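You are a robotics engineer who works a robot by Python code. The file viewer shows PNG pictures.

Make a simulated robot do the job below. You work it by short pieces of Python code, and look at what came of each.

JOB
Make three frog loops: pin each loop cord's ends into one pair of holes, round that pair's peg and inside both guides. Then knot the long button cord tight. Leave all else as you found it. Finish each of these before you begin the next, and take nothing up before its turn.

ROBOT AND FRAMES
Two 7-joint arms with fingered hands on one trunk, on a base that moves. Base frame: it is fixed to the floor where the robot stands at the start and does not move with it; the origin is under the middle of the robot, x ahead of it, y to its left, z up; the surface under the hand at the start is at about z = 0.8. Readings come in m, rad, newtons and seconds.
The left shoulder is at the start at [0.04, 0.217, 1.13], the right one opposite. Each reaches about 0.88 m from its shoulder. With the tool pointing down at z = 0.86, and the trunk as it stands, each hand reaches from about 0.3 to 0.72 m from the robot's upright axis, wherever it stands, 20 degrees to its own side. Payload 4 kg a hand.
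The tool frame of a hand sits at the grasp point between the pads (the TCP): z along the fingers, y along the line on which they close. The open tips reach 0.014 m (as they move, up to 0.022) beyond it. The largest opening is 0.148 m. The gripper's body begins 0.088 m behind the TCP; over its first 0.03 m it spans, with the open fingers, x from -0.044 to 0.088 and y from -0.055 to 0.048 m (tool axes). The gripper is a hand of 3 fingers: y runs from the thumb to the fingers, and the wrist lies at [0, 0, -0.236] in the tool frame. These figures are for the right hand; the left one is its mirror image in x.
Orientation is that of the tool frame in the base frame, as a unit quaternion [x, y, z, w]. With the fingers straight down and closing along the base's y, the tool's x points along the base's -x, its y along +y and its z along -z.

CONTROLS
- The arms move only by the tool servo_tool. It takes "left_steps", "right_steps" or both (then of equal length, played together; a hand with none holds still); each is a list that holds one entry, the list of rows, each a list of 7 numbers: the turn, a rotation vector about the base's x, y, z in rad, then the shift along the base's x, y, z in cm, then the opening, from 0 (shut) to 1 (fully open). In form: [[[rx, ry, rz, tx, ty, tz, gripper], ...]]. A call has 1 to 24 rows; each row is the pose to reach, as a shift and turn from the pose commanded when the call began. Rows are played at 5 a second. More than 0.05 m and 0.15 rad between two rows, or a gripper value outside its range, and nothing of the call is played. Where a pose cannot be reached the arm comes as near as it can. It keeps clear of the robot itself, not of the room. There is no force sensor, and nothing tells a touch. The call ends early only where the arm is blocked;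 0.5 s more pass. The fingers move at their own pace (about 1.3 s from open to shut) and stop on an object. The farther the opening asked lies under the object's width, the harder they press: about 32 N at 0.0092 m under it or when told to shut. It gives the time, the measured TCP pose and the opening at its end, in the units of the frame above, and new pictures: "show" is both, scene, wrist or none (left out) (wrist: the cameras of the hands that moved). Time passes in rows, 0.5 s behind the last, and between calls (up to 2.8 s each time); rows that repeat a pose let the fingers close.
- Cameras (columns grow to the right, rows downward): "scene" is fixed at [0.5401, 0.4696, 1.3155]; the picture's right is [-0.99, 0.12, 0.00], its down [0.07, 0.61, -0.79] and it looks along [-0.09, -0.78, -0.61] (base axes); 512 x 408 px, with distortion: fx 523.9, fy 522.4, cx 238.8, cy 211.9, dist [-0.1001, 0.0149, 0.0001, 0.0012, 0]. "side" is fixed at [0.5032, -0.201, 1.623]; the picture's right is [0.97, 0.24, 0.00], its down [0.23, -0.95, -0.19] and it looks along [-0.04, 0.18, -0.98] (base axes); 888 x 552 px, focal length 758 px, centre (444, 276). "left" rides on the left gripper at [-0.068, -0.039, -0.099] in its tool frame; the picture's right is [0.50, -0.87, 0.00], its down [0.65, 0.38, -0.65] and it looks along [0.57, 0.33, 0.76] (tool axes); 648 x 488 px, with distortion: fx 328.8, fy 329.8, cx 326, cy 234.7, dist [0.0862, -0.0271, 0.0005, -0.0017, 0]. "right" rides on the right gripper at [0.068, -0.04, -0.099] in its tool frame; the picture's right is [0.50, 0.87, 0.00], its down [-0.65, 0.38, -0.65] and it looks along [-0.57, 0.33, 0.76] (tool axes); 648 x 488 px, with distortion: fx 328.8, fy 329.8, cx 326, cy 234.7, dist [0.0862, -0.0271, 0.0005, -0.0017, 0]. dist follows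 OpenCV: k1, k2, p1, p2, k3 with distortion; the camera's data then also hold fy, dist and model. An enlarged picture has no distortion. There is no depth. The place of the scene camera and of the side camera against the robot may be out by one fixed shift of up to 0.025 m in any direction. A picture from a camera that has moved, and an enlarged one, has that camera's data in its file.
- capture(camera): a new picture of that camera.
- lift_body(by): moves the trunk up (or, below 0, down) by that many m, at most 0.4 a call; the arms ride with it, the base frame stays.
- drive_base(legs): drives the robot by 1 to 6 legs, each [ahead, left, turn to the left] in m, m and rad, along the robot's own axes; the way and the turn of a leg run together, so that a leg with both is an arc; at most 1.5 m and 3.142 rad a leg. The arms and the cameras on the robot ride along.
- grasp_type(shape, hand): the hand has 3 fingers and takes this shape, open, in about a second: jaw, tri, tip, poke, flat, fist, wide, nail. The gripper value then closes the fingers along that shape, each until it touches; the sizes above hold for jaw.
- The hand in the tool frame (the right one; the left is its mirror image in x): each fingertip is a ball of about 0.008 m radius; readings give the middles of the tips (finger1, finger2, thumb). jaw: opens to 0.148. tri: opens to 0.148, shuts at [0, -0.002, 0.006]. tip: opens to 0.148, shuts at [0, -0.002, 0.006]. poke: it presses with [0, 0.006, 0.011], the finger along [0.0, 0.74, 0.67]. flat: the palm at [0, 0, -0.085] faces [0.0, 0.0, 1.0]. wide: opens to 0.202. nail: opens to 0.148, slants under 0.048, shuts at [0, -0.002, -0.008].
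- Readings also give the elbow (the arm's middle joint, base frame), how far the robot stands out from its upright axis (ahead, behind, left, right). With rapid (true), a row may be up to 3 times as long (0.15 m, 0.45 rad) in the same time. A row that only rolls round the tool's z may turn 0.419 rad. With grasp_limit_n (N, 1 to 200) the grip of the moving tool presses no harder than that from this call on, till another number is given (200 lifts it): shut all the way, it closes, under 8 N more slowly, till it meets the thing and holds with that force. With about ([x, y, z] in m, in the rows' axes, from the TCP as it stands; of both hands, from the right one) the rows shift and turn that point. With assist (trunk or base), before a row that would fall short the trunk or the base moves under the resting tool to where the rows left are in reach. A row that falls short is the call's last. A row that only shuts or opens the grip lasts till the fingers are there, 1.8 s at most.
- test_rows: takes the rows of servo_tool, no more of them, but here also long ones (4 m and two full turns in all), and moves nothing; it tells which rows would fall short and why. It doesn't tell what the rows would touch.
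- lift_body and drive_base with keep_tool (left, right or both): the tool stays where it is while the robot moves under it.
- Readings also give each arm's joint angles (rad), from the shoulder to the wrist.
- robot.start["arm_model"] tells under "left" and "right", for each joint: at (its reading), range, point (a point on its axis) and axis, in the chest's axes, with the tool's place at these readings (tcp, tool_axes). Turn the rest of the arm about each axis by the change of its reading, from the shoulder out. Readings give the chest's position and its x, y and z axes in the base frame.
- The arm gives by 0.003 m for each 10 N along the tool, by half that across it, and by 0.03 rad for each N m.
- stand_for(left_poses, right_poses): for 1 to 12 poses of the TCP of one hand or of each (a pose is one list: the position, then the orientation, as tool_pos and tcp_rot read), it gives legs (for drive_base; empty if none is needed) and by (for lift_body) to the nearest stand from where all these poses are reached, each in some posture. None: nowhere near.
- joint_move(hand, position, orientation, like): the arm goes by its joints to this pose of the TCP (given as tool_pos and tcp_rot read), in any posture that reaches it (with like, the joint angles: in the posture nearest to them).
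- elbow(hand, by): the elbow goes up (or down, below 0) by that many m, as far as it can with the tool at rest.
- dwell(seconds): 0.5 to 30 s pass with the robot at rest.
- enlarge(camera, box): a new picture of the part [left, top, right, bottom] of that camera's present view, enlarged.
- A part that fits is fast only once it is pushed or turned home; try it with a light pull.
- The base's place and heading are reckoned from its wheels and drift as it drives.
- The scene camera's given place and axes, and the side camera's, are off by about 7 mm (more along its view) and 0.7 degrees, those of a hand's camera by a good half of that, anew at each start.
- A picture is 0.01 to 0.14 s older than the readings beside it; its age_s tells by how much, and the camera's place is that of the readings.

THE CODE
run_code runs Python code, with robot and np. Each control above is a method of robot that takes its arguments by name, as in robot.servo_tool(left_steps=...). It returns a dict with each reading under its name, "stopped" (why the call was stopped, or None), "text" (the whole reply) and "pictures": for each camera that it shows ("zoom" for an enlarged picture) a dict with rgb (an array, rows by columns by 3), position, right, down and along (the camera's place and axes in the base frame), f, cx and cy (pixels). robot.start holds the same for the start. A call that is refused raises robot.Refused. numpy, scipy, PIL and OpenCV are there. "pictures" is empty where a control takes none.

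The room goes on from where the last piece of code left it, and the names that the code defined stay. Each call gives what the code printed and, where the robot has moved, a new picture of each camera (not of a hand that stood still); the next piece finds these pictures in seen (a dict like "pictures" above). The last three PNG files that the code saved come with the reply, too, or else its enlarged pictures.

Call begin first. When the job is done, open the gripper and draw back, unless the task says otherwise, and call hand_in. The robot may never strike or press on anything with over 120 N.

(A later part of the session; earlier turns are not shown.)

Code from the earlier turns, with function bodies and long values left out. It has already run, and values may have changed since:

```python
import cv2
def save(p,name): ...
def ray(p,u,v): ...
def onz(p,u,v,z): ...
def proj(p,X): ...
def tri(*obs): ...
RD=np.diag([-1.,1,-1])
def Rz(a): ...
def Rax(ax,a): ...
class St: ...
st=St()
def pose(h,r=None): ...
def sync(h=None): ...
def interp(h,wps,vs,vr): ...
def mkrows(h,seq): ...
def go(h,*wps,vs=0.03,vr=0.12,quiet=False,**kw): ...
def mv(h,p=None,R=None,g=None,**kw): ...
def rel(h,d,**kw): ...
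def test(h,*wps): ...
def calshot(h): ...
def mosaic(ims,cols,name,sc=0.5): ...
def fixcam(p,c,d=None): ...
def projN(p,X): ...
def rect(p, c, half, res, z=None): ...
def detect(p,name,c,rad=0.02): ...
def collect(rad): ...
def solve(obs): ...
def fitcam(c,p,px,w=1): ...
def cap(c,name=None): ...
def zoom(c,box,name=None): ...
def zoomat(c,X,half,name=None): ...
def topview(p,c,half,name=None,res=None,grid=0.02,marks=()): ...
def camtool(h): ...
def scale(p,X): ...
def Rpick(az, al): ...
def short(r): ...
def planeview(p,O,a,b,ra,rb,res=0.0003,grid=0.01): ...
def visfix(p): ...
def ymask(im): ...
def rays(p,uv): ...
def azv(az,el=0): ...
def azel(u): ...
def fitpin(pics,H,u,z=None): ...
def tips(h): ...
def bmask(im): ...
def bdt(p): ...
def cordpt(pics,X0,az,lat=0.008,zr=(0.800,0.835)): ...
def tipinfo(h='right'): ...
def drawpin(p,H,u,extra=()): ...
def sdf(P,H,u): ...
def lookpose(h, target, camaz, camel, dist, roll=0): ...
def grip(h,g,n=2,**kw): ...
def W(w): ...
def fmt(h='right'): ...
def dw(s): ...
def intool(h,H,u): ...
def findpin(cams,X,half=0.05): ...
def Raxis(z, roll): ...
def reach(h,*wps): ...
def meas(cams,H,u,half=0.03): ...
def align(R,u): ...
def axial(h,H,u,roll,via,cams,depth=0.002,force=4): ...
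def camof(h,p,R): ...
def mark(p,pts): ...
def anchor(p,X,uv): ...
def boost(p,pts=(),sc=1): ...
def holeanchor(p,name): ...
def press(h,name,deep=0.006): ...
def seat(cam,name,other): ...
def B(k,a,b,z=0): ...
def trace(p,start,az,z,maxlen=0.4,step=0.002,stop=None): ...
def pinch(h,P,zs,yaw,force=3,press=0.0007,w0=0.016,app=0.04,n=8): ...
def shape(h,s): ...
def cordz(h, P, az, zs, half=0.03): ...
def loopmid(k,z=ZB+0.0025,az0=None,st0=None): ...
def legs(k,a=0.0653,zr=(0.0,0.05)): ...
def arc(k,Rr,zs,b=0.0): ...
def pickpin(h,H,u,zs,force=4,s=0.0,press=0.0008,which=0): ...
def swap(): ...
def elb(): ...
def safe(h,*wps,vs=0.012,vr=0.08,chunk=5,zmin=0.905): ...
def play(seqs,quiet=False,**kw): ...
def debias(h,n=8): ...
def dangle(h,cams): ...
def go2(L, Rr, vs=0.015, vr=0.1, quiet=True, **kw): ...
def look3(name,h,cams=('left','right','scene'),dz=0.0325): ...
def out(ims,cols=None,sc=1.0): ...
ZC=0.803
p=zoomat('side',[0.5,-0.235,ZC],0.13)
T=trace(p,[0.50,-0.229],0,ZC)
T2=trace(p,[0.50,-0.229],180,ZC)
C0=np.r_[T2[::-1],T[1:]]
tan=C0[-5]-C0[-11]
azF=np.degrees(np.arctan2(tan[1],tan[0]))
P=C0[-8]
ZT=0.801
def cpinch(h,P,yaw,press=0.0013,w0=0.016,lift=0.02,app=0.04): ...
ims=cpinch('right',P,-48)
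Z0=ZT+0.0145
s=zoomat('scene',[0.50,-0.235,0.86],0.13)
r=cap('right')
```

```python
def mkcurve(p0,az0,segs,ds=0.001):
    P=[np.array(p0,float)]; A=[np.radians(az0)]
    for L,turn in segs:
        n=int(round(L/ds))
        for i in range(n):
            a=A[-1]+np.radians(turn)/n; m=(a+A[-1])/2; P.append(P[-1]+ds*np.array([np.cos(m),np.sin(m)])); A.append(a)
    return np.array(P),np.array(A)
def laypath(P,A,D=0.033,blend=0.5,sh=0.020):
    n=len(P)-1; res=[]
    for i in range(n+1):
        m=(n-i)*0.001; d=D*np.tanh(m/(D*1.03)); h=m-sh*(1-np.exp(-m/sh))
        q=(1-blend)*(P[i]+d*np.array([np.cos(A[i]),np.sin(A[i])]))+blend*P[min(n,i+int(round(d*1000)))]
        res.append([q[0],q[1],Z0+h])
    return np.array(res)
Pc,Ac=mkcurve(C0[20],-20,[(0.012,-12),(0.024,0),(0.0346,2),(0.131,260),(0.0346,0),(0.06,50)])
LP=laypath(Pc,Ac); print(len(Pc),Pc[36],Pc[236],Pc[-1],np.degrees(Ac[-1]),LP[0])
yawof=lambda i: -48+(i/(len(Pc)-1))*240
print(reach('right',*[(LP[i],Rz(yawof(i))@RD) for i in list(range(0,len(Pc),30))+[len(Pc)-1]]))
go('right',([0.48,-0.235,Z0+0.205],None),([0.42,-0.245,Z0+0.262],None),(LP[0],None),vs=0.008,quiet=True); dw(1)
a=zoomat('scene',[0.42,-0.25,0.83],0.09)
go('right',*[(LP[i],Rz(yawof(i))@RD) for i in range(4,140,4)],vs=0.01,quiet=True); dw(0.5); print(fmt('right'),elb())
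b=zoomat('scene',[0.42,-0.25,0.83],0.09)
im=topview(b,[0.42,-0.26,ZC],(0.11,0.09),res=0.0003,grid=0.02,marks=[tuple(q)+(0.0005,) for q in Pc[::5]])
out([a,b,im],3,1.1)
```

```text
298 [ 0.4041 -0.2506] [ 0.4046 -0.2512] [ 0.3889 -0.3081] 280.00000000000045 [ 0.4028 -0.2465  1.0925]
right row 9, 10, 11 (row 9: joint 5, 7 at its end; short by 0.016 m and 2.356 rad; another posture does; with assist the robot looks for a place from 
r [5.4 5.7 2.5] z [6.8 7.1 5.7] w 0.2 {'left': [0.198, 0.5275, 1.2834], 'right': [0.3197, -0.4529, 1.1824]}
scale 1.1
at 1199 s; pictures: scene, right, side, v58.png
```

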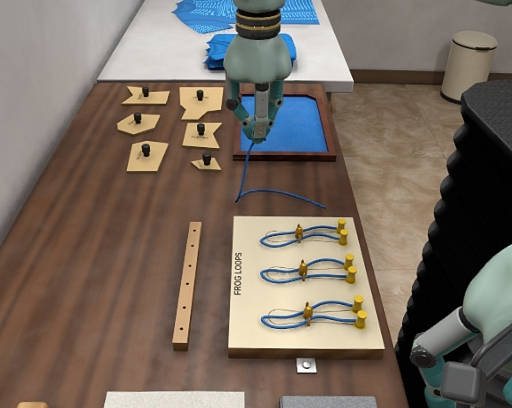

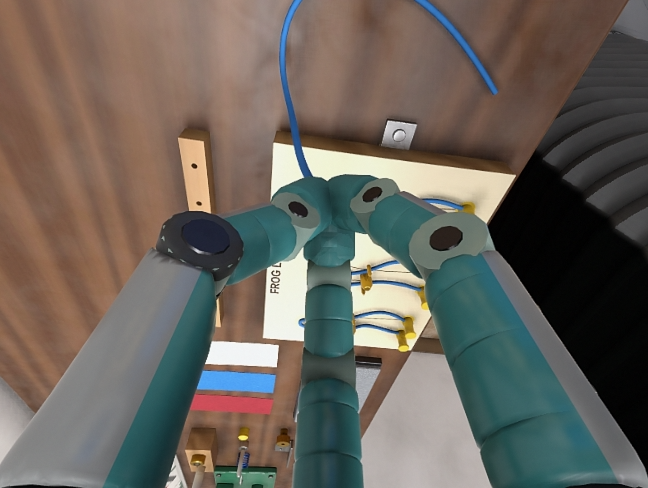

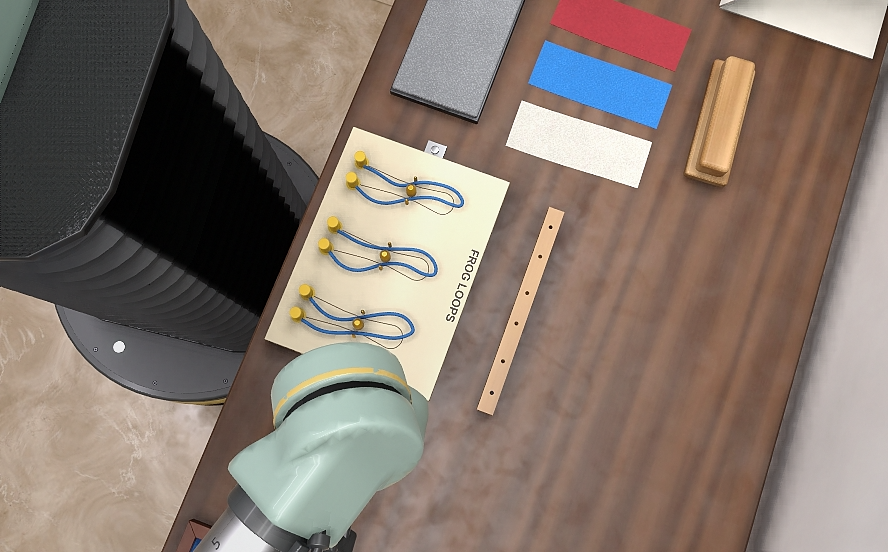

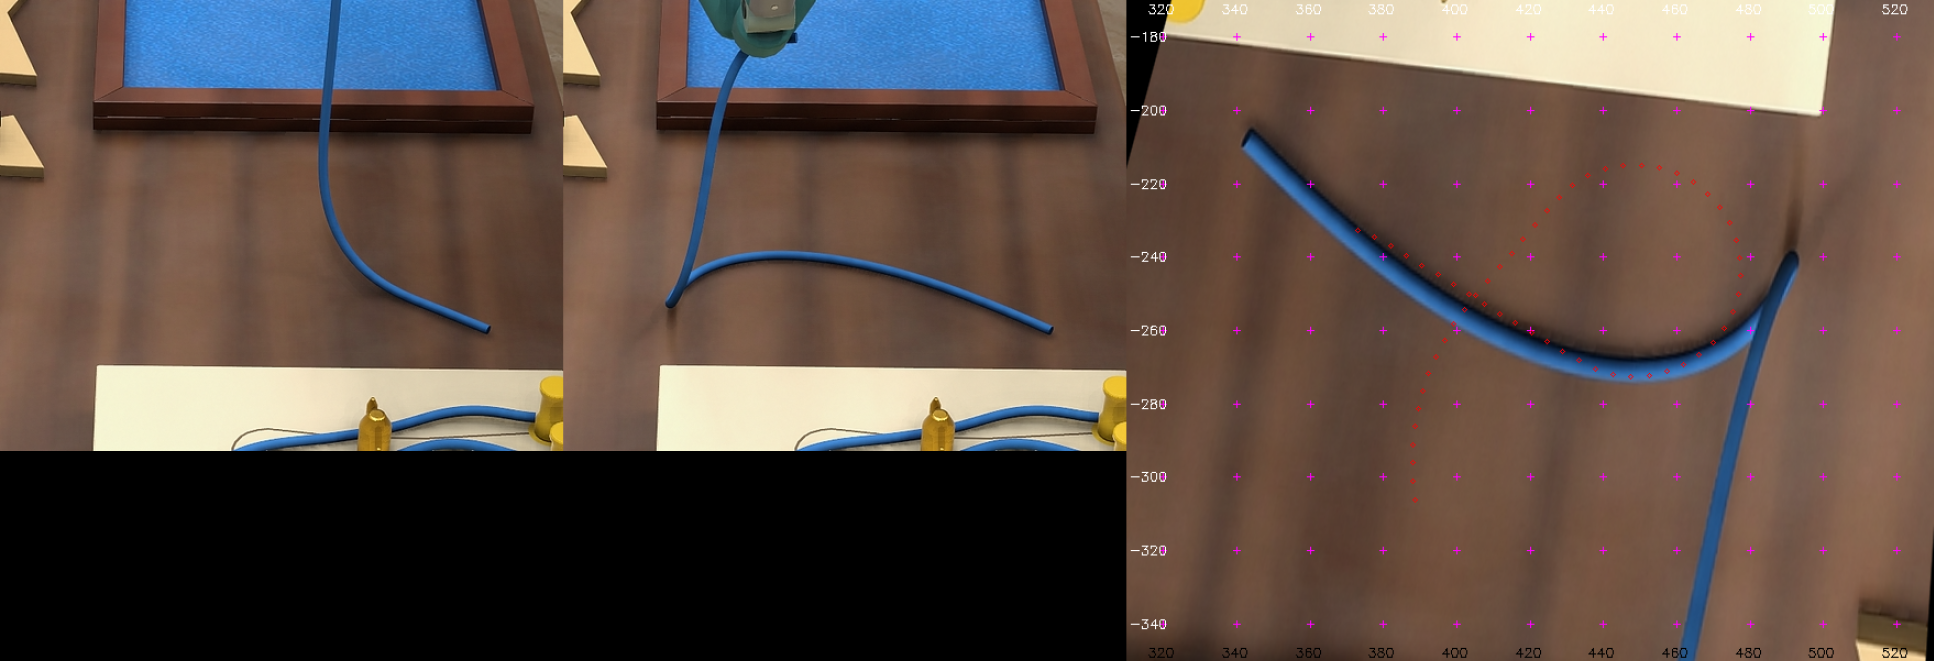

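```python
import time
def resample(P,n):
    s=np.r_[0,np.cumsum(np.linalg.norm(np.diff(P,axis=0),axis=1))]; t=np.linspace(0,s[-1],n)
    return np.stack([np.interp(t,s,P[:,k]) for k in range(P.shape[1])],1)
class Rod:
    # quasi-static rod in mm, weight 1 per mm, table at z=0, radius 2
    def __init__(s,X,ell=20.,mu=0.8,mus=0.6,L=350.,N=50):
        s.N=N; s.l=L/N; s.X=resample(np.array(X,float),N+1); s.ell=ell; s.mu=mu; s.mus=mus; s.V=np.zeros_like(s.X); s.holds={}
        D=np.zeros((N-1,N+1)); i=np.arange(N-1); D[i,i]=1; D[i,i+1]=-2; D[i,i+2]=1
        s.K=ell**3/s.l**3*D.T@D; s.K3=np.kron(s.K,np.eye(3)); s.m=np.full(N+1,s.l); s.m[[0,-1]]/=2
        s.I,s.J=np.triu_indices(N,3); s.Nf=s.m.copy()
    def copy(s):
        import copy; return copy.deepcopy(s)
    def pairs(s,X,cut):
        M=(X[1:]+X[:-1])/2; k=np.linalg.norm(M[s.I]-M[s.J],axis=1)<s.l+cut; I,J=s.I[k],s.J[k]
        if not len(I): return None
        d1=X[I+1]-X[I]; d2=X[J+1]-X[J]; r=X[I]-X[J]; dot=lambda a,b:(a*b).sum(1)
        a=dot(d1,d1);e=dot(d2,d2);f=dot(d2,r);c=dot(d1,r);b=dot(d1,d2)
        u=np.clip((b*f-c*e)/(a*e-b*b+1e-6),0,1); v=np.clip((b*u+f)/e,0,1); u=np.clip((b*v-c)/a,0,1)
        Wt=np.zeros((len(I),s.N+1)); q=np.arange(len(I)); Wt[q,I]=1-u; Wt[q,I+1]=u; Wt[q,J]-=1-v; Wt[q,J+1]-=v
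        d=Wt@X; n=np.linalg.norm(d,axis=1); k=n<cut
        return (Wt[k],d[k]/n[k,None],n[k]) if k.any() else None
    def wrow(s,sv):
        w=np.zeros(s.N+1); t=np.clip(sv/s.l,0,s.N-1e-6); i=int(t); w[i]=1-(t-i); w[i+1]=t-i; return w
    def at(s,sv): return s.wrow(sv)@s.X
    def step(s,it=14):
        X0=s.X.copy(); X=X0+0.6*s.V; X[:,2]=np.maximum(X[:,2],np.minimum(X0[:,2],1.95)); n=s.N+1; ks=3000.; kc=150.; eps=0.03; ii=np.arange(n); jj=np.arange(s.N)
        for k in range(it):
            G=s.K@X; H=s.K3.copy(); H4=H.reshape(n,3,n,3); G[:,2]+=s.m
            e=X[1:]-X[:-1]; le=np.linalg.norm(e,axis=1); t=e/le[:,None]; Tn=ks*(le-s.l); G[1:]+=Tn[:,None]*t; G[:-1]-=Tn[:,None]*t
            tt=t[:,:,None]*t[:,None]; Bk=ks*tt+(np.maximum(Tn,0)/le)[:,None,None]*(np.eye(3)-tt)
            H4[jj,:,jj,:]+=Bk; H4[jj+1,:,jj+1,:]+=Bk; H4[jj,:,jj+1,:]-=Bk; H4[jj+1,:,jj,:]-=Bk
            pen=np.maximum(2-X[:,2],0); G[:,2]-=kc*pen; H4[ii,2,ii,2]+=kc*(pen>0)+s.m/np.maximum(X[:,2]-1.9,0.1)*0.5*(pen<=0)
            s.Nf=0.6*s.Nf+0.4*np.minimum(kc*pen,40)
            d=(X-X0)[:,:2]; wf=s.mu*s.Nf/np.sqrt((d*d).sum(1)+eps**2); G[:,:2]+=wf[:,None]*d; H4[ii,0,ii,0]+=wf; H4[ii,1,ii,1]+=wf
            G+=0.03*(X-X0); H[np.arange(3*n),np.arange(3*n)]+=0.03+0.1
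            pr=s.pairs(X,4.3)
            if pr is not None:
                for w,nn,dist in zip(*pr):
                    p=max(4-dist,0); q=np.nonzero(w)[0]; G[q]-=kc*p*w[q,None]*nn; Pn=np.outer(nn,nn); Hc=kc*Pn*(1 if p>0 else 0.2)
                    dv=(np.eye(3)-Pn)@(w@(X-X0)); wf=s.mus*min(kc*p,60)/np.sqrt(dv@dv+eps**2); G[q]+=wf*w[q,None]*dv; Hc=Hc+wf*(np.eye(3)-Pn)
                    idx=(q[:,None]*3+np.arange(3)).ravel(); H[np.ix_(idx,idx)]+=np.kron(np.outer(w[q],w[q]),Hc)
            for (sv,p,tg) in s.holds.values():
                for o in (-3.5,3.5):
                    w=s.wrow(sv+o); q=np.nonzero(w)[0]; G[q]+=500*w[q,None]*(w@X-p-o*tg); idx=(q[:,None]*3+np.arange(3)).ravel(); H[np.ix_(idx,idx)]+=500*np.kron(np.outer(w[q],w[q]),np.eye(3))
            dx=-np.linalg.solve(H,G.ravel()).reshape(n,3); mx=np.abs(dx).max(); X=X+dx*min(1,1.0/mx)
            if mx<0.004: break
        s.V=X-X0; s.X=X
    def grab(s,sv,h='r'):
        t=s.at(sv+3)-s.at(sv-3); t[2]=0; t/=np.linalg.norm(t); s.holds[h]=(sv,s.at(sv),t); s.az=np.degrees(np.arctan2(t[1],t[0])); return s.az
    def move(s,p,az,h='r',ds=2.0):
        sv,p0,t0=s.holds[h]; p=np.array(p,float); a0=s.az; n=max(1,int(np.ceil(max(np.linalg.norm(p-p0)/ds,abs(az-a0)/5))))
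        for k in range(1,n+1): s.holds[h]=(sv,p0+(p-p0)*k/n,azv(a0+(az-a0)*k/n)); s.step()
        s.az=az
    def settle(s,n=8):
        for k in range(n): s.step()
    def release(s,h='r'): s.holds.pop(h); s.settle(15)
    def world(s): return s.X/1000+[0,0,ZT]
mm=lambda p: np.array([p[0]*1000,p[1]*1000,(p[2]-Z0)*1000+2.5])
def replay(ell,mu):
    r=Rod(np.c_[C0*1000,np.full(len(C0),1.95)],ell,mu); r.settle(2); r.grab(336); snaps=[]
    for p in ([P[0],P[1],Z0+0.02],[0.645,-0.26,Z0+0.045],[0.61,-0.25,Z0+0.085],[0.56,-0.24,Z0+0.13]): r.move(mm(p),12)
    r.settle(); snaps.append(r.world())
    for p in ([0.48,-0.235,Z0+0.205],[0.42,-0.245,Z0+0.262],LP[0]): r.move(mm(p),12)
    r.settle(); snaps.append(r.world())
    for i in range(4,140,4): r.move(mm(LP[i]),60+yawof(i))
    r.settle(); snaps.append(r.world()); return r,snaps
def ov(p,Xs,cols=((255,0,0),(0,255,0),(255,255,0),(255,0,255))):
    im=np.asarray(p['rgb']).astype(np.uint8).copy()
    for X,c in zip(Xs,cols): cv2.polylines(im,[np.round(projN(p,X)*8).astype(np.int32)],False,c,1,cv2.LINE_AA,3)
    return im
obs=[s,a,b]; t0=time.time(); res=[replay(e,0.8) for e in (17,22,27)]; print(time.time()-t0)
out([ov(obs[k],[x[1][k] for x in res]) for k in range(3)],3,1.25)
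```

```text
12.130100011825562
scale 1.25
at 1199 s; pictures: v59.png
```

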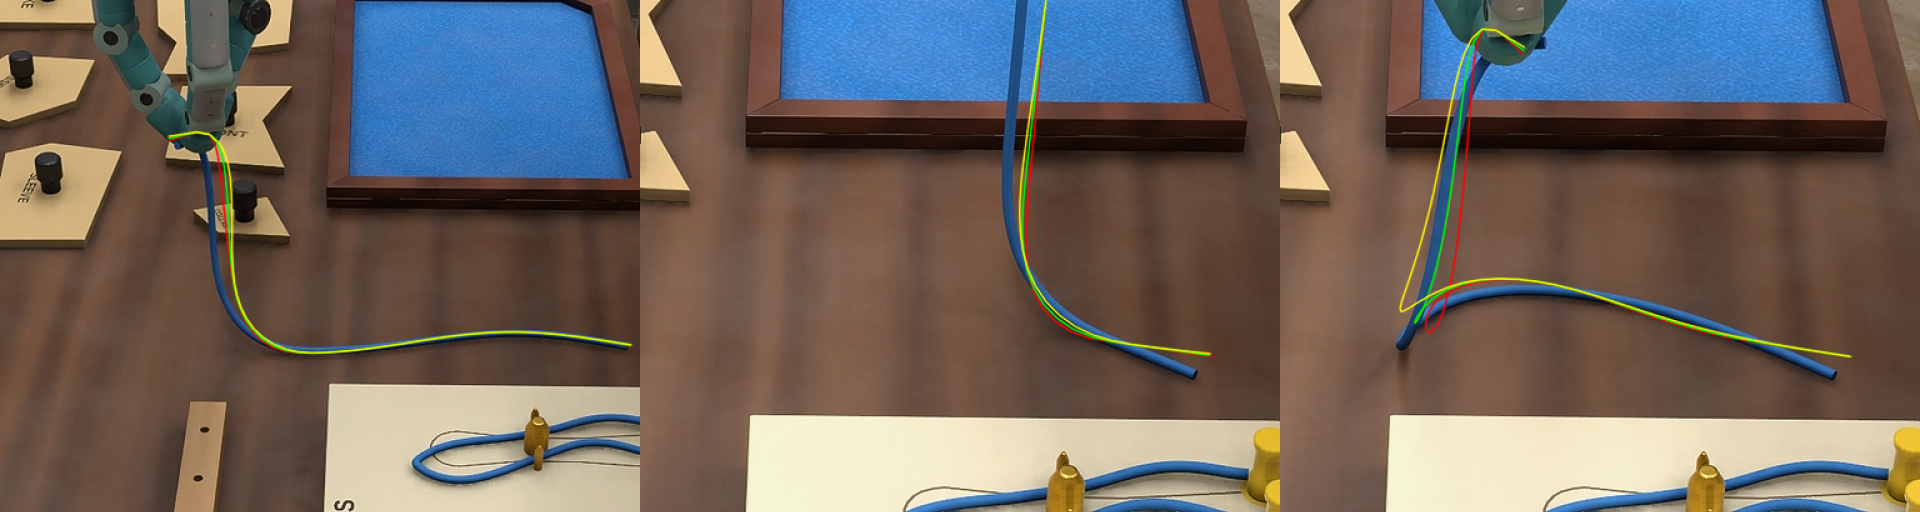

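```python
def _step(s,it=14):
    X0=s.X.copy(); X=X0+0.6*s.V; X[:,2]=np.maximum(X[:,2],np.minimum(X0[:,2],1.95)); n=s.N+1; ks=3000.; kc=150.; eps=getattr(s,'eps',0.03); ii=np.arange(n); jj=np.arange(s.N)
    def addc(G,H,w,g,Hc):
        q=np.nonzero(w)[0]; G[q]+=w[q,None]*g; idx=(q[:,None]*3+np.arange(3)).ravel(); H[np.ix_(idx,idx)]+=(np.outer(w[q],w[q])[:,None,:,None]*Hc[None,:,None,:]).reshape(len(idx),-1)
    for k in range(it):
        G=s.K@X; H=s.K3.copy(); H4=H.reshape(n,3,n,3); G[:,2]+=s.m
        e=X[1:]-X[:-1]; le=np.linalg.norm(e,axis=1); t=e/le[:,None]; Tn=ks*(le-s.l); G[1:]+=Tn[:,None]*t; G[:-1]-=Tn[:,None]*t
        tt=t[:,:,None]*t[:,None]; Bk=ks*tt+(np.maximum(Tn,0)/le)[:,None,None]*(np.eye(3)-tt)
        H4[jj,:,jj,:]+=Bk; H4[jj+1,:,jj+1,:]+=Bk; H4[jj,:,jj+1,:]-=Bk; H4[jj+1,:,jj,:]-=Bk
        pen=np.maximum(2-X[:,2],0); G[:,2]-=kc*pen; H4[ii,2,ii,2]+=kc*(pen>0)+s.m/np.maximum(X[:,2]-1.9,0.1)*0.5*(pen<=0)
        s.Nf=0.6*s.Nf+0.4*np.minimum(kc*pen,40)
        d=(X-X0)[:,:2]; wf=s.mu*s.Nf/np.sqrt((d*d).sum(1)+eps**2); G[:,:2]+=wf[:,None]*d; H4[ii,0,ii,0]+=wf; H4[ii,1,ii,1]+=wf
        G+=0.03*(X-X0); H[np.arange(3*n),np.arange(3*n)]+=0.13
        pr=s.pairs(X,4.3)
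        if pr is not None:
            for w,nn,dist in zip(*pr):
                p=max(4-dist,0); Pn=np.outer(nn,nn); dv=(np.eye(3)-Pn)@(w@(X-X0)); wf=s.mus*min(kc*p,60)/np.sqrt(dv@dv+eps**2)
                addc(G,H,w,-kc*p*nn+wf*dv,kc*Pn*(1 if p>0 else 0.2)+wf*(np.eye(3)-Pn))
        for (sv,p,tg) in s.holds.values():
            w=s.wrow(sv); addc(G,H,w,1000*(w@X-p),1000*np.eye(3))
            w=s.wrow(sv+4)-s.wrow(sv-4); Hc=np.diag([s.kaz,s.kaz,s.kz])-s.kaz*np.outer(tg,tg); addc(G,H,w,Hc@(w@X),Hc)
        dx=-np.linalg.solve(H,G.ravel()).reshape(n,3); mx=np.abs(dx).max(); X=X+dx*min(1,1.0/mx)
        if mx<0.004: break
    s.V=X-X0; s.X=X
Rod.step=_step; Rod.kaz=30.; Rod.kz=3.
mm=lambda p: np.array([p[0]*1000,p[1]*1000,(p[2]-Z0)*1000+1.5])
prm=[(22,0.5),(22,0.3),(26,0.5),(26,0.3)]
res=[replay(*x) for x in prm]
out([ov(obs[k],[x[1][k] for x in res]) for k in range(3)],3,1.25)
```

```text
scale 1.25
at 1199 s; pictures: v60.png
```

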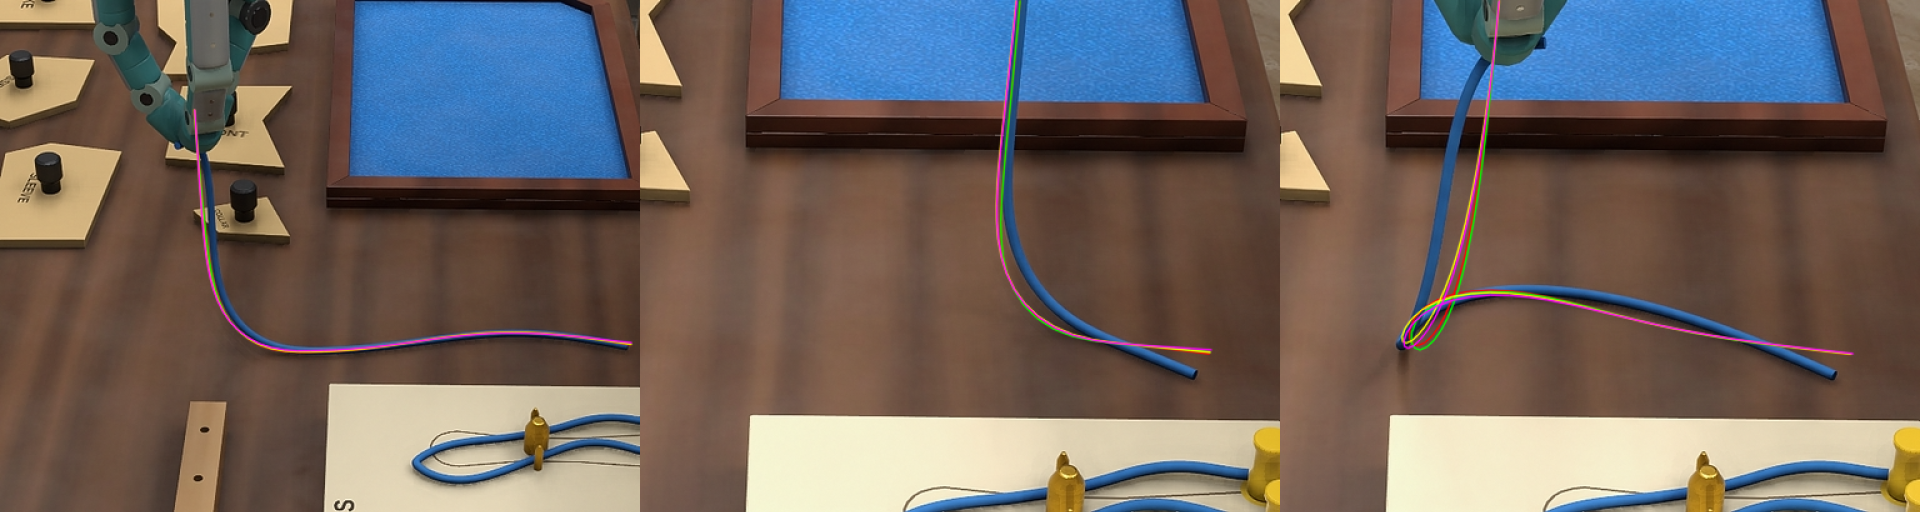

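```python
am=robot.start['arm_model']['right']; 
try: print([j['range'] for j in am['joints']])
except Exception as e: print(am)
print(st.r['right_joint angles'], st.r['left_joint angles'], st.cmd['right'][0], yawof(136))
for y1 in (140,170,200,230):
    print(y1,reach('right',([0.42,-0.23,0.90],Rz(62+(y1-62)*0.4)@RD),([0.40,-0.27,0.86],Rz(62+(y1-62)*0.7)@RD),([0.41,-0.30,0.817],Rz(y1)@RD)))
```

```text
{'at': [1.63398, 1.10985, -1.38911, 2.06979, -2.20994, 2.20121, 1.76907], 'range': [[-1.15192, 2.96706], [-0.40143, 2.56563], [-2.56563, 2.56563], [0.03491, 2.51327], [-2.86234, 2.86234], [-2.86234, 2.86234], [-3.00197, 3.00197]], 'point': [[0.0352, -0.1452, 0.0011], [0.0352, -0.2153, 0.0012], [0.0838, -0.3134, 0.0046], [0.2233, -0.5292, 0.0197], [0.2963, -0.4743, 0.0413], [0.3999, -0.3208, 0.0782], [0.4003, -0.3208, 0.0232]], 'axis': [[0.0, -1.0, 0.0011], [0.0674, -0.0011, -0.9977], [0.4438, -0.8956, 0.031], [-0.2277, -0.0793, 0.9705], [0.5487, 0.8129, 0.1952], [-0.167, 0.8485, -0.5021], [0.0074, -0.0008, -1.0]], 'slides': [False, False, False, False, False, False, False], 'tcp': [0.4017, -0.321, -0.1575], 'tool_axes': [[-1.0, -0.0002, -0.0074], [-0.0002, 1.0, -0.0008], [0.0074, -0.0008, -1.0]]}
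[1.618, 0.784, -1.567, 1.937, -2.159, 1.941, 1.012] [2.257, 1.084, -2.185, 2.29, -1.841, 1.655, 0.065] [ 0.4641 -0.2112  0.9565] 61.89898989898991
140 ok
170 ok
200 ok
230 ok
at 1201 s; pictures: scene, side
```

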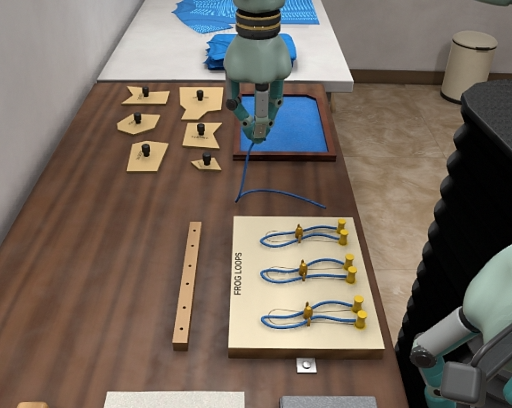

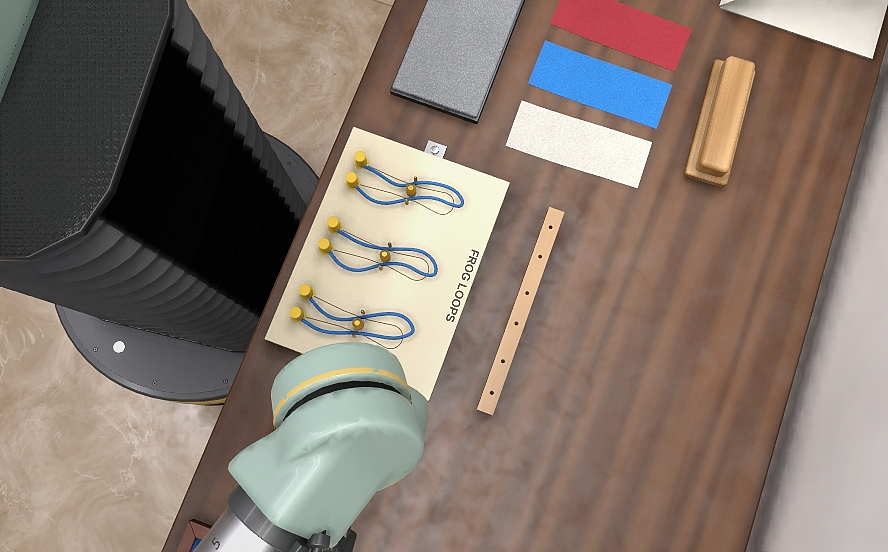

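```python
Rod.kz=60.; Rod.kaz=100.
r0,sn=replay(27,0.5)
# set the laid end to the observed shape
obsN=np.array([[343,-207],[360,-224],[380,-242],[400,-256],[420,-266],[440,-270.5]],float)
def setstart(r,pts):
    s_=np.r_[0,np.cumsum(np.linalg.norm(np.diff(pts,axis=0),axis=1))]; k=int(s_[-1]/r.l); t=np.arange(k+1)*r.l
    from scipy.interpolate import CubicSpline
    Q=CubicSpline(s_,pts)(t); d=Q[-1]-r.X[k,:2]; r.X[:k+1,:2]=Q; wgt=np.clip(1-(np.arange(k+1,r.N+1)-k)/25,0,1); r.X[k+1:,:2]+=wgt[:,None]*d; r.V*=0; r.settle(5)
setstart(r0,obsN)
def draw(rods,c=(420,-260),half=(110,90),res=0.4,txt=None):
    ims=[]
    for n,r in enumerate(rods):
        X=r.X if isinstance(r,Rod) else r
        im=np.full((int(2*half[1]/res),int(2*half[0]/res),3),235,np.uint8); f=lambda q:(int((q[0]-c[0]+half[0])/res),int((c[1]+half[1]-q[1])/res))
        for x in range(300,700,20): cv2.line(im,f((x,0)),f((x,-500)),(215,215,215)); cv2.putText(im,str(x),(f((x,0))[0]-10,10),0,0.35,(0,0,0))
        for y in range(-400,-100,20): cv2.line(im,f((0,y)),f((900,y)),(215,215,215)); cv2.putText(im,str(y),(0,f((0,y))[1]),0,0.35,(0,0,0))
        cv2.line(im,f((310,-153)),f((500,-176)),(150,100,0),2); cv2.line(im,f((290,-355)),f((485,-378)),(150,0,0),2)
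        Y=resample(X,351)
        for i in np.argsort(Y[:,2]+np.arange(351)*0): cv2.circle(im,f(Y[i]),int(2/res),(int(min(255,max(0,Y[i,2]-2)*40)),int(min(200,max(0,Y[i,2]-8)*6)),200),-1)
        if txt: cv2.putText(im,str(txt[n]),(40,30),0,0.5,(0,0,0))
        ims.append(im)
    return ims
def runpath(r,wps):
    r=r.copy()
    for w in wps: r.move([w[0],w[1],w[2]+1.5],w[3])
    r.settle(4); return r
cands=[[(430,-205,105,170),(400,-225,75,215),(385,-265,45,265),(395,-300,20,310),(420,-310,1,345)],
       [(420,-205,105,170),(385,-225,70,215),(372,-262,40,265),(385,-292,15,310),(410,-300,1,345)],
       [(420,-215,110,170),(385,-235,80,215),(380,-270,50,265),(400,-300,25,310),(430,-300,1,350)]]
rs=[runpath(r0,c) for c in cands]; rr=[x.copy() for x in rs]
for x in rr: x.release()
out(draw(rs+rr)+draw([r0])+[ov(b,[r0.world()])],4,1)
```

```text
scale 0.886
at 1201 s; pictures: v61.png
```

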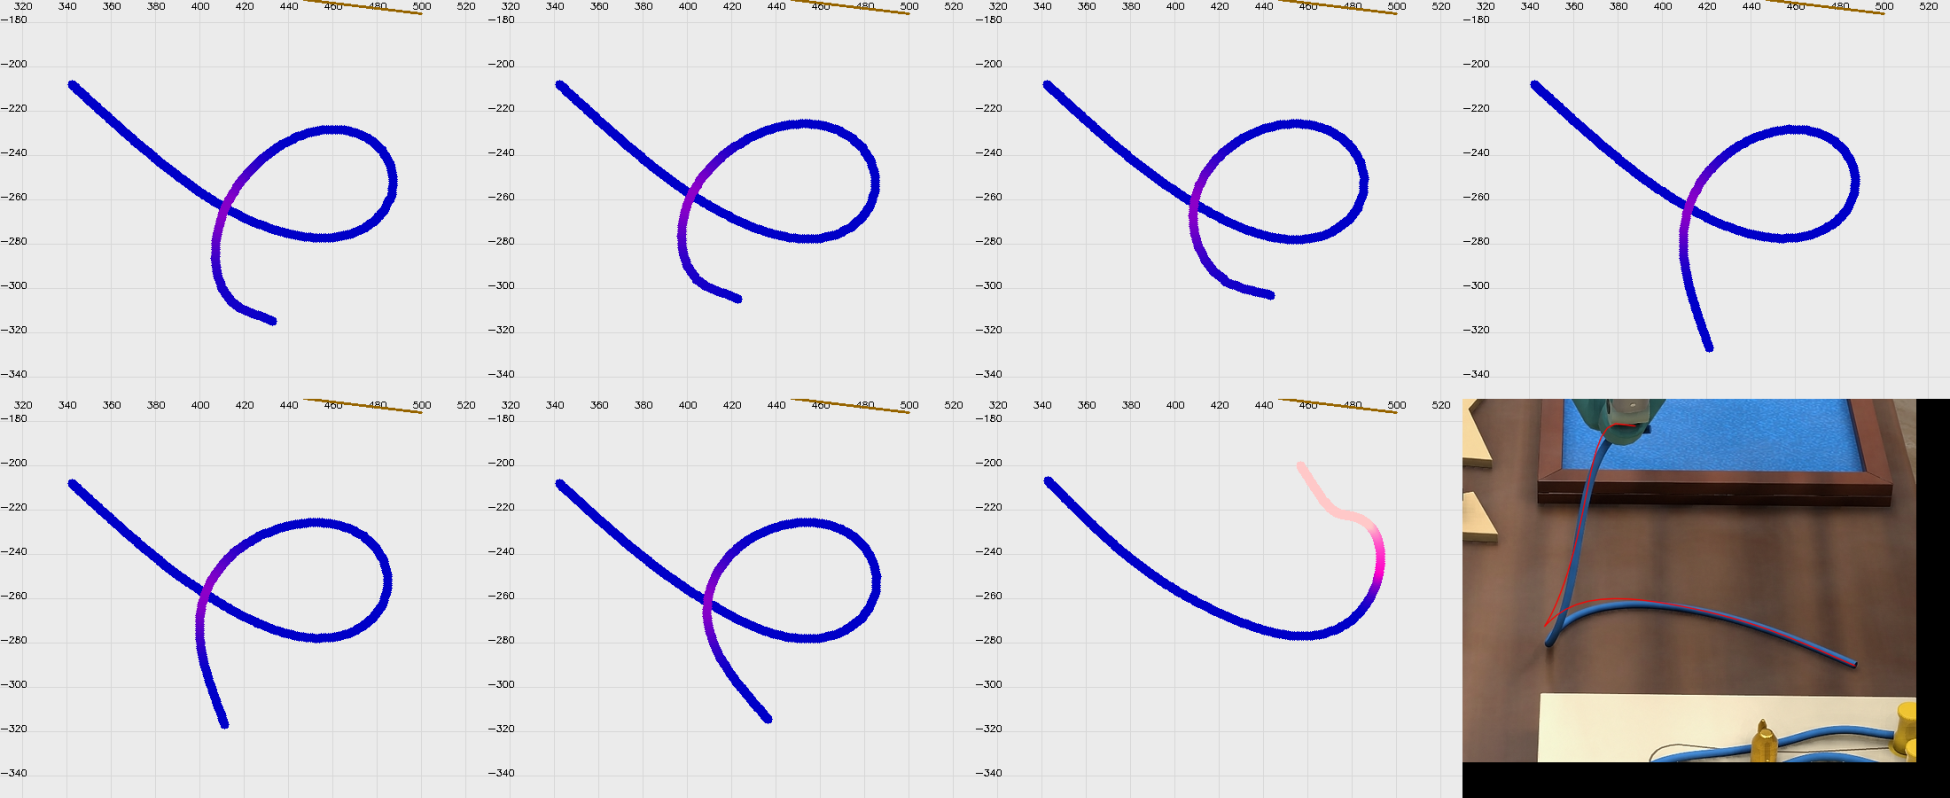

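```python
def crossings(X):
    Y=resample(X,176); res=[]
    for i in range(len(Y)-1):
        for j in range(i+4,len(Y)-1):
            d1=Y[i+1,:2]-Y[i,:2]; d2=Y[j+1,:2]-Y[j,:2]; r=Y[j,:2]-Y[i,:2]; den=d1[0]*d2[1]-d1[1]*d2[0]
            if abs(r[0])>6 or abs(den)<1e-9: continue
            u=(r[0]*d2[1]-r[1]*d2[0])/den; v=(r[0]*d1[1]-r[1]*d1[0])/den
            if 0<=u<1 and 0<=v<1: res.append((i*2,j*2,'Aover' if Y[j,2]>Y[i,2] else 'Aunder'))
    return res
def clearance(r,sv=341):
    Y=resample(r.X,351); return round(float(np.linalg.norm(Y[:275,:2]-Y[sv,:2],axis=1).min()),1)
def liftover(r,sv,dest,daz,hz=30,mid=None):
    r=r.copy(); az=r.grab(sv); p=r.at(sv); dest=np.array(dest,float)
    r.move([p[0],p[1],hz],az); m=dest if mid is None else np.array(mid,float)
    r.move([m[0],m[1],hz],az+daz); r.move([dest[0],dest[1],3],az+daz); r.release(); return r
pre=runpath(r0,[(420,-208,108,170),(385,-228,75,215),(378,-265,45,265),(398,-292,22,310),(432,-290,1,350)]); pre.release()
print(crossings(pre.X),pre.at(350))
T_=[(140,(415,-335),-40,30),(160,(440,-342),-50,30),(180,(468,-335),-70,30),(160,(440,-342),-50,45),(180,(468,-335),-70,45),(140,(415,-335),-40,20),(200,(485,-315),-70,45)]
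t0=time.time(); rs=[liftover(pre,*t) for t in T_]; print(time.time()-t0)
for t,x in zip(T_,rs): print(t,crossings(x.X),clearance(x))
out(draw([pre]+rs,c=(420,-280),txt=['pre']+T_),4,1)
```

```text
[(84, 296, 'Aover')] [ 430.5393 -309.2815    1.9492]
17.089432954788208
(140, (415, -335), -40, 30) [(80, 292, 'Aover')] 12.3
(160, (440, -342), -50, 30) [(84, 296, 'Aover')] 31.4
(180, (468, -335), -70, 30) [(86, 296, 'Aover')] 42.3
(160, (440, -342), -50, 45) [(84, 296, 'Aover')] 30.7
(180, (468, -335), -70, 45) [(86, 296, 'Aover')] 41.9
(140, (415, -335), -40, 20) [(84, 296, 'Aover')] 9.5
(200, (485, -315), -70, 45) [(106, 294, 'Aover')] 43.2
scale 0.886
at 1201 s; pictures: v62.png
```

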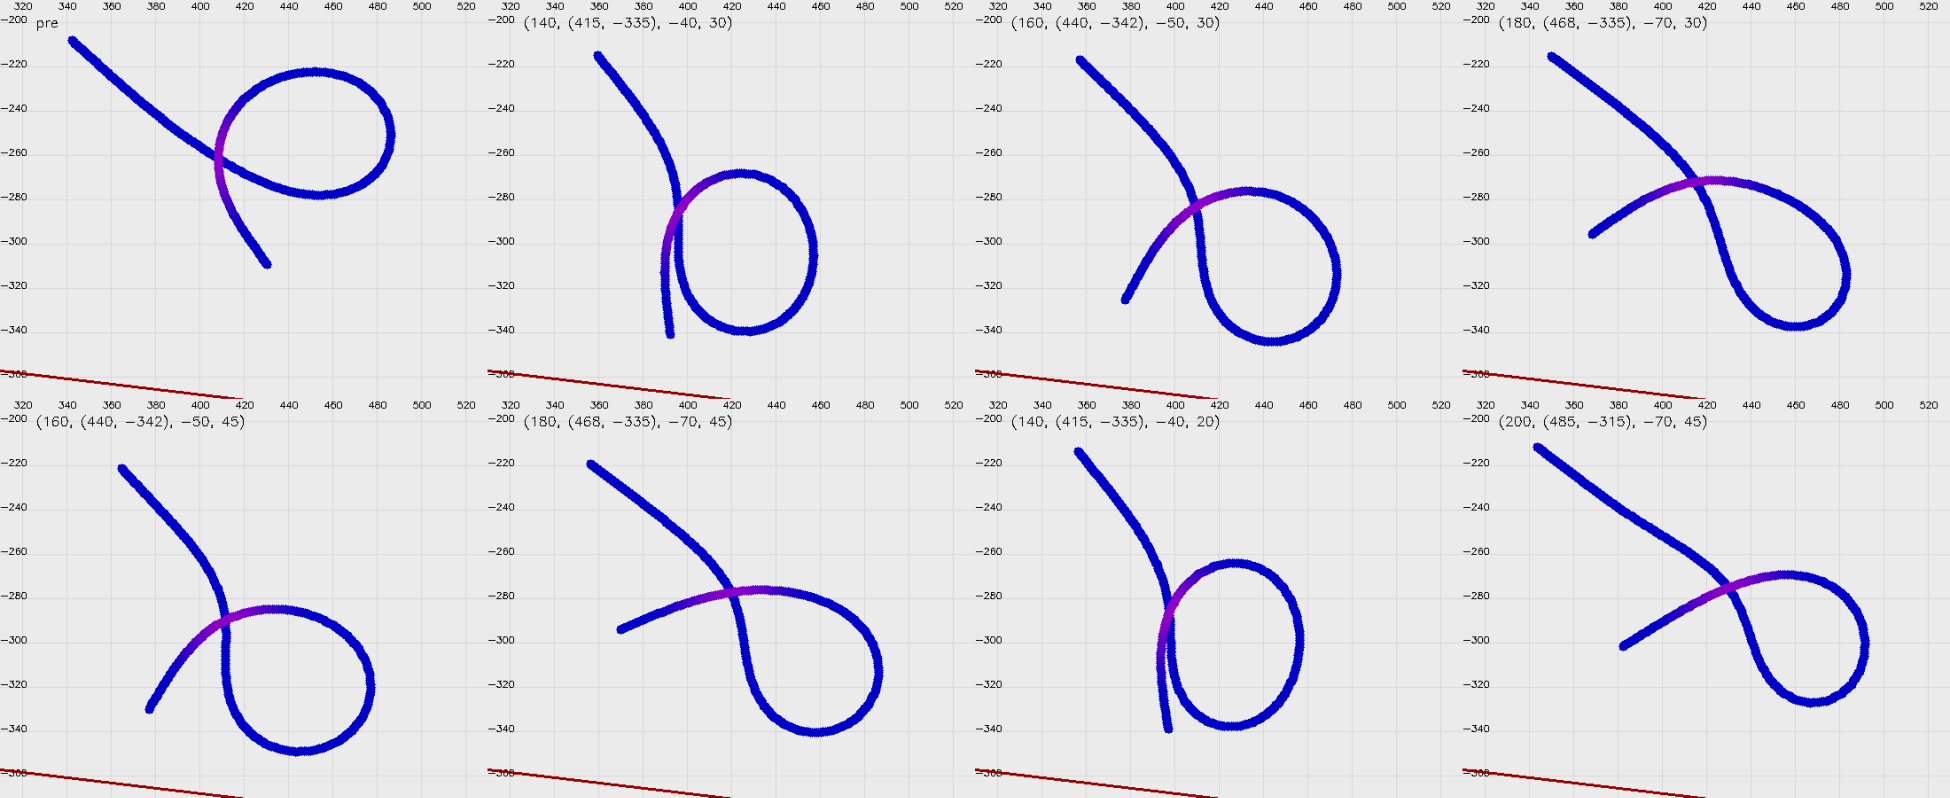

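```python
def wp(w,off=60): return ([w[0]/1000,w[1]/1000,Z0+w[2]/1000],Rz(w[3]-off)@RD)
path1=[(420,-215,110,170),(385,-235,80,215),(380,-270,50,265),(400,-300,25,310),(430,-302,1.5,350)]
t=reach('right',*[wp(w) for w in path1[:3]]); print(t)
go('right',*[wp(w) for w in path1[:3]],vs=0.007,vr=0.1,quiet=True); a=zoomat('scene',[0.43,-0.26,0.82],0.075)
t=reach('right',*[wp(w) for w in path1[3:]]); print(t,st.r['right_joint angles'])
if t!='ok': path1[3]=(400,-300,25,300); path1[4]=(430,-302,1.5,330); t=reach('right',*[wp(w) for w in path1[3:]]); print(t)
assert t=='ok'
go('right',*[wp(w) for w in path1[3:]],vs=0.005,vr=0.1,quiet=True); print(fmt('right'),elb(),st.r['right_joint angles'])
b=zoomat('scene',[0.43,-0.26,0.81],0.075); r1=runpath(r0,path1)
out([a,ov(b,[r1.world()])],2,1.5)
```

```text
ok
ok [1.689, 1.0, -1.991, 2.224, -2.166, 1.524, -1.22]
r [5.4 5.7 2.5] z [6.8 7.1 5.7] w 0.2 {'left': [0.2037, 0.5272, 1.2827], 'right': [0.2782, -0.4942, 1.1945]} [1.724, 0.923, -2.218, 1.962, -2.039, 1.236, -2.793]
scale 1.5
at 1214 s; pictures: scene, right, side, v63.png
```

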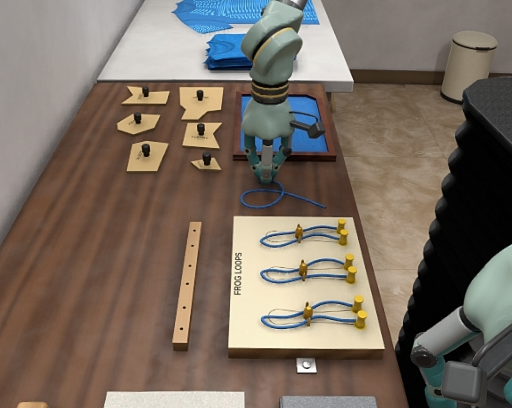

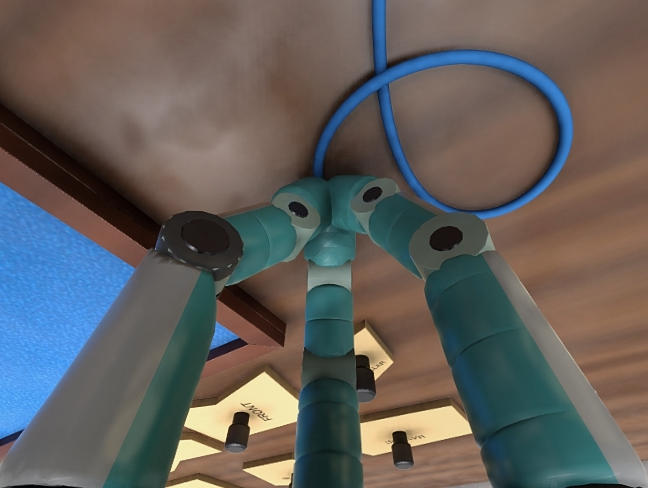

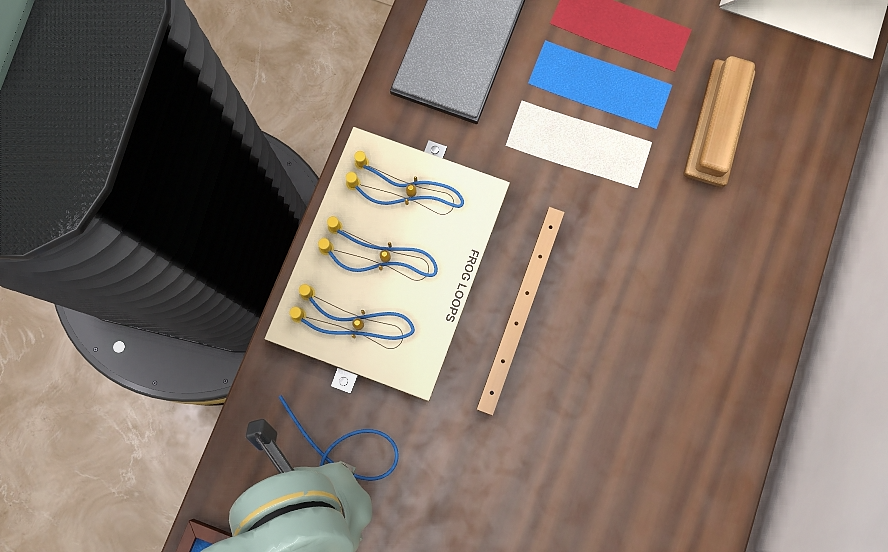

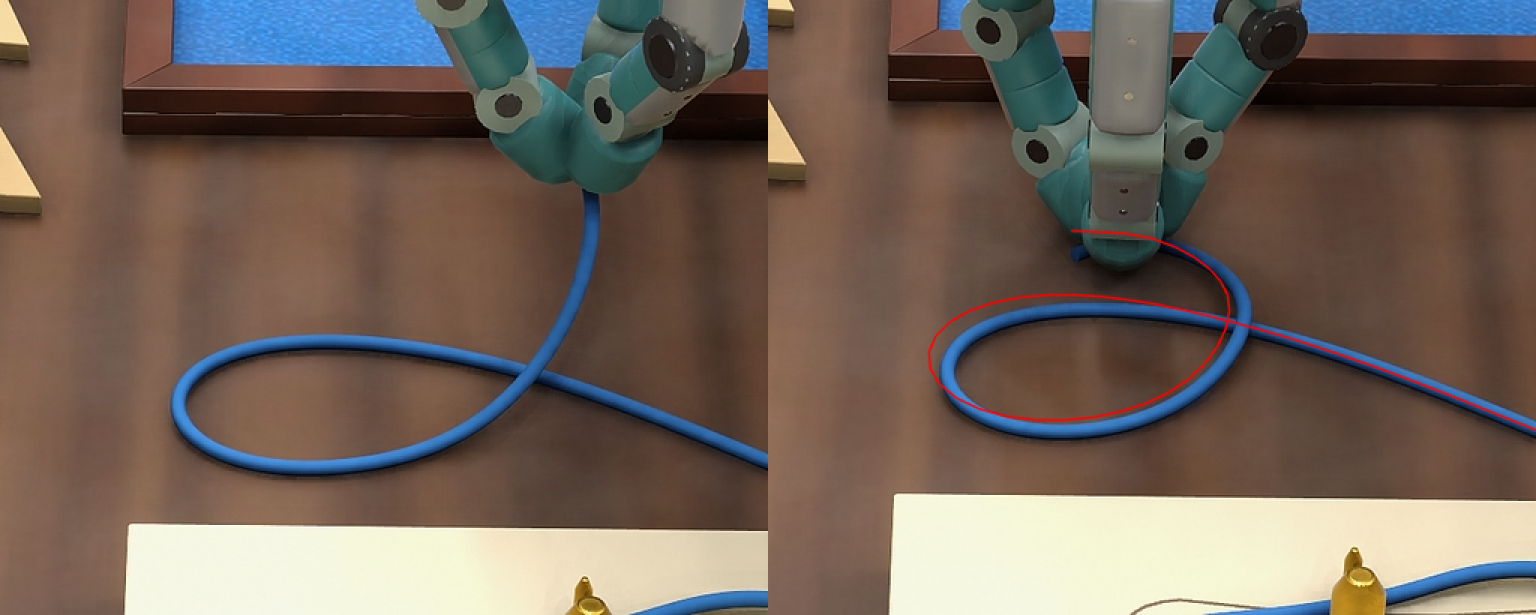

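```python
mv('right',[0.43,-0.302,Z0+0.0005],vs=0.002,quiet=True)
grip('right',W(0.012),n=4); a=zoomat('right',[0.43,-0.30,ZC],0.04)
rel('right',[0,0,0.03],vs=0.005,quiet=True); b=zoomat('right',[0.43,-0.29,ZC],0.05)
go('right',([0.43,-0.34,0.92],Rz(220)@RD),([0.43,-0.42,1.0],Rz(140)@RD),quiet=True)
def top(c=(0.42,-0.26),half=(0.11,0.08),marks=(),res=0.00025):
    p=zoomat('side',[c[0],c[1],ZC],0.085); return p,topview(p,[c[0],c[1],ZC],half,res=res,grid=0.02,marks=marks)
r2=r1.copy(); r2.release()
p,im=top(marks=[tuple(q[:2])+(0.0004,) for q in r2.world()]); out([a,b,im],3,1)
```

```text
scale 0.896
at 1223 s; pictures: scene, right, side, v64.png
```

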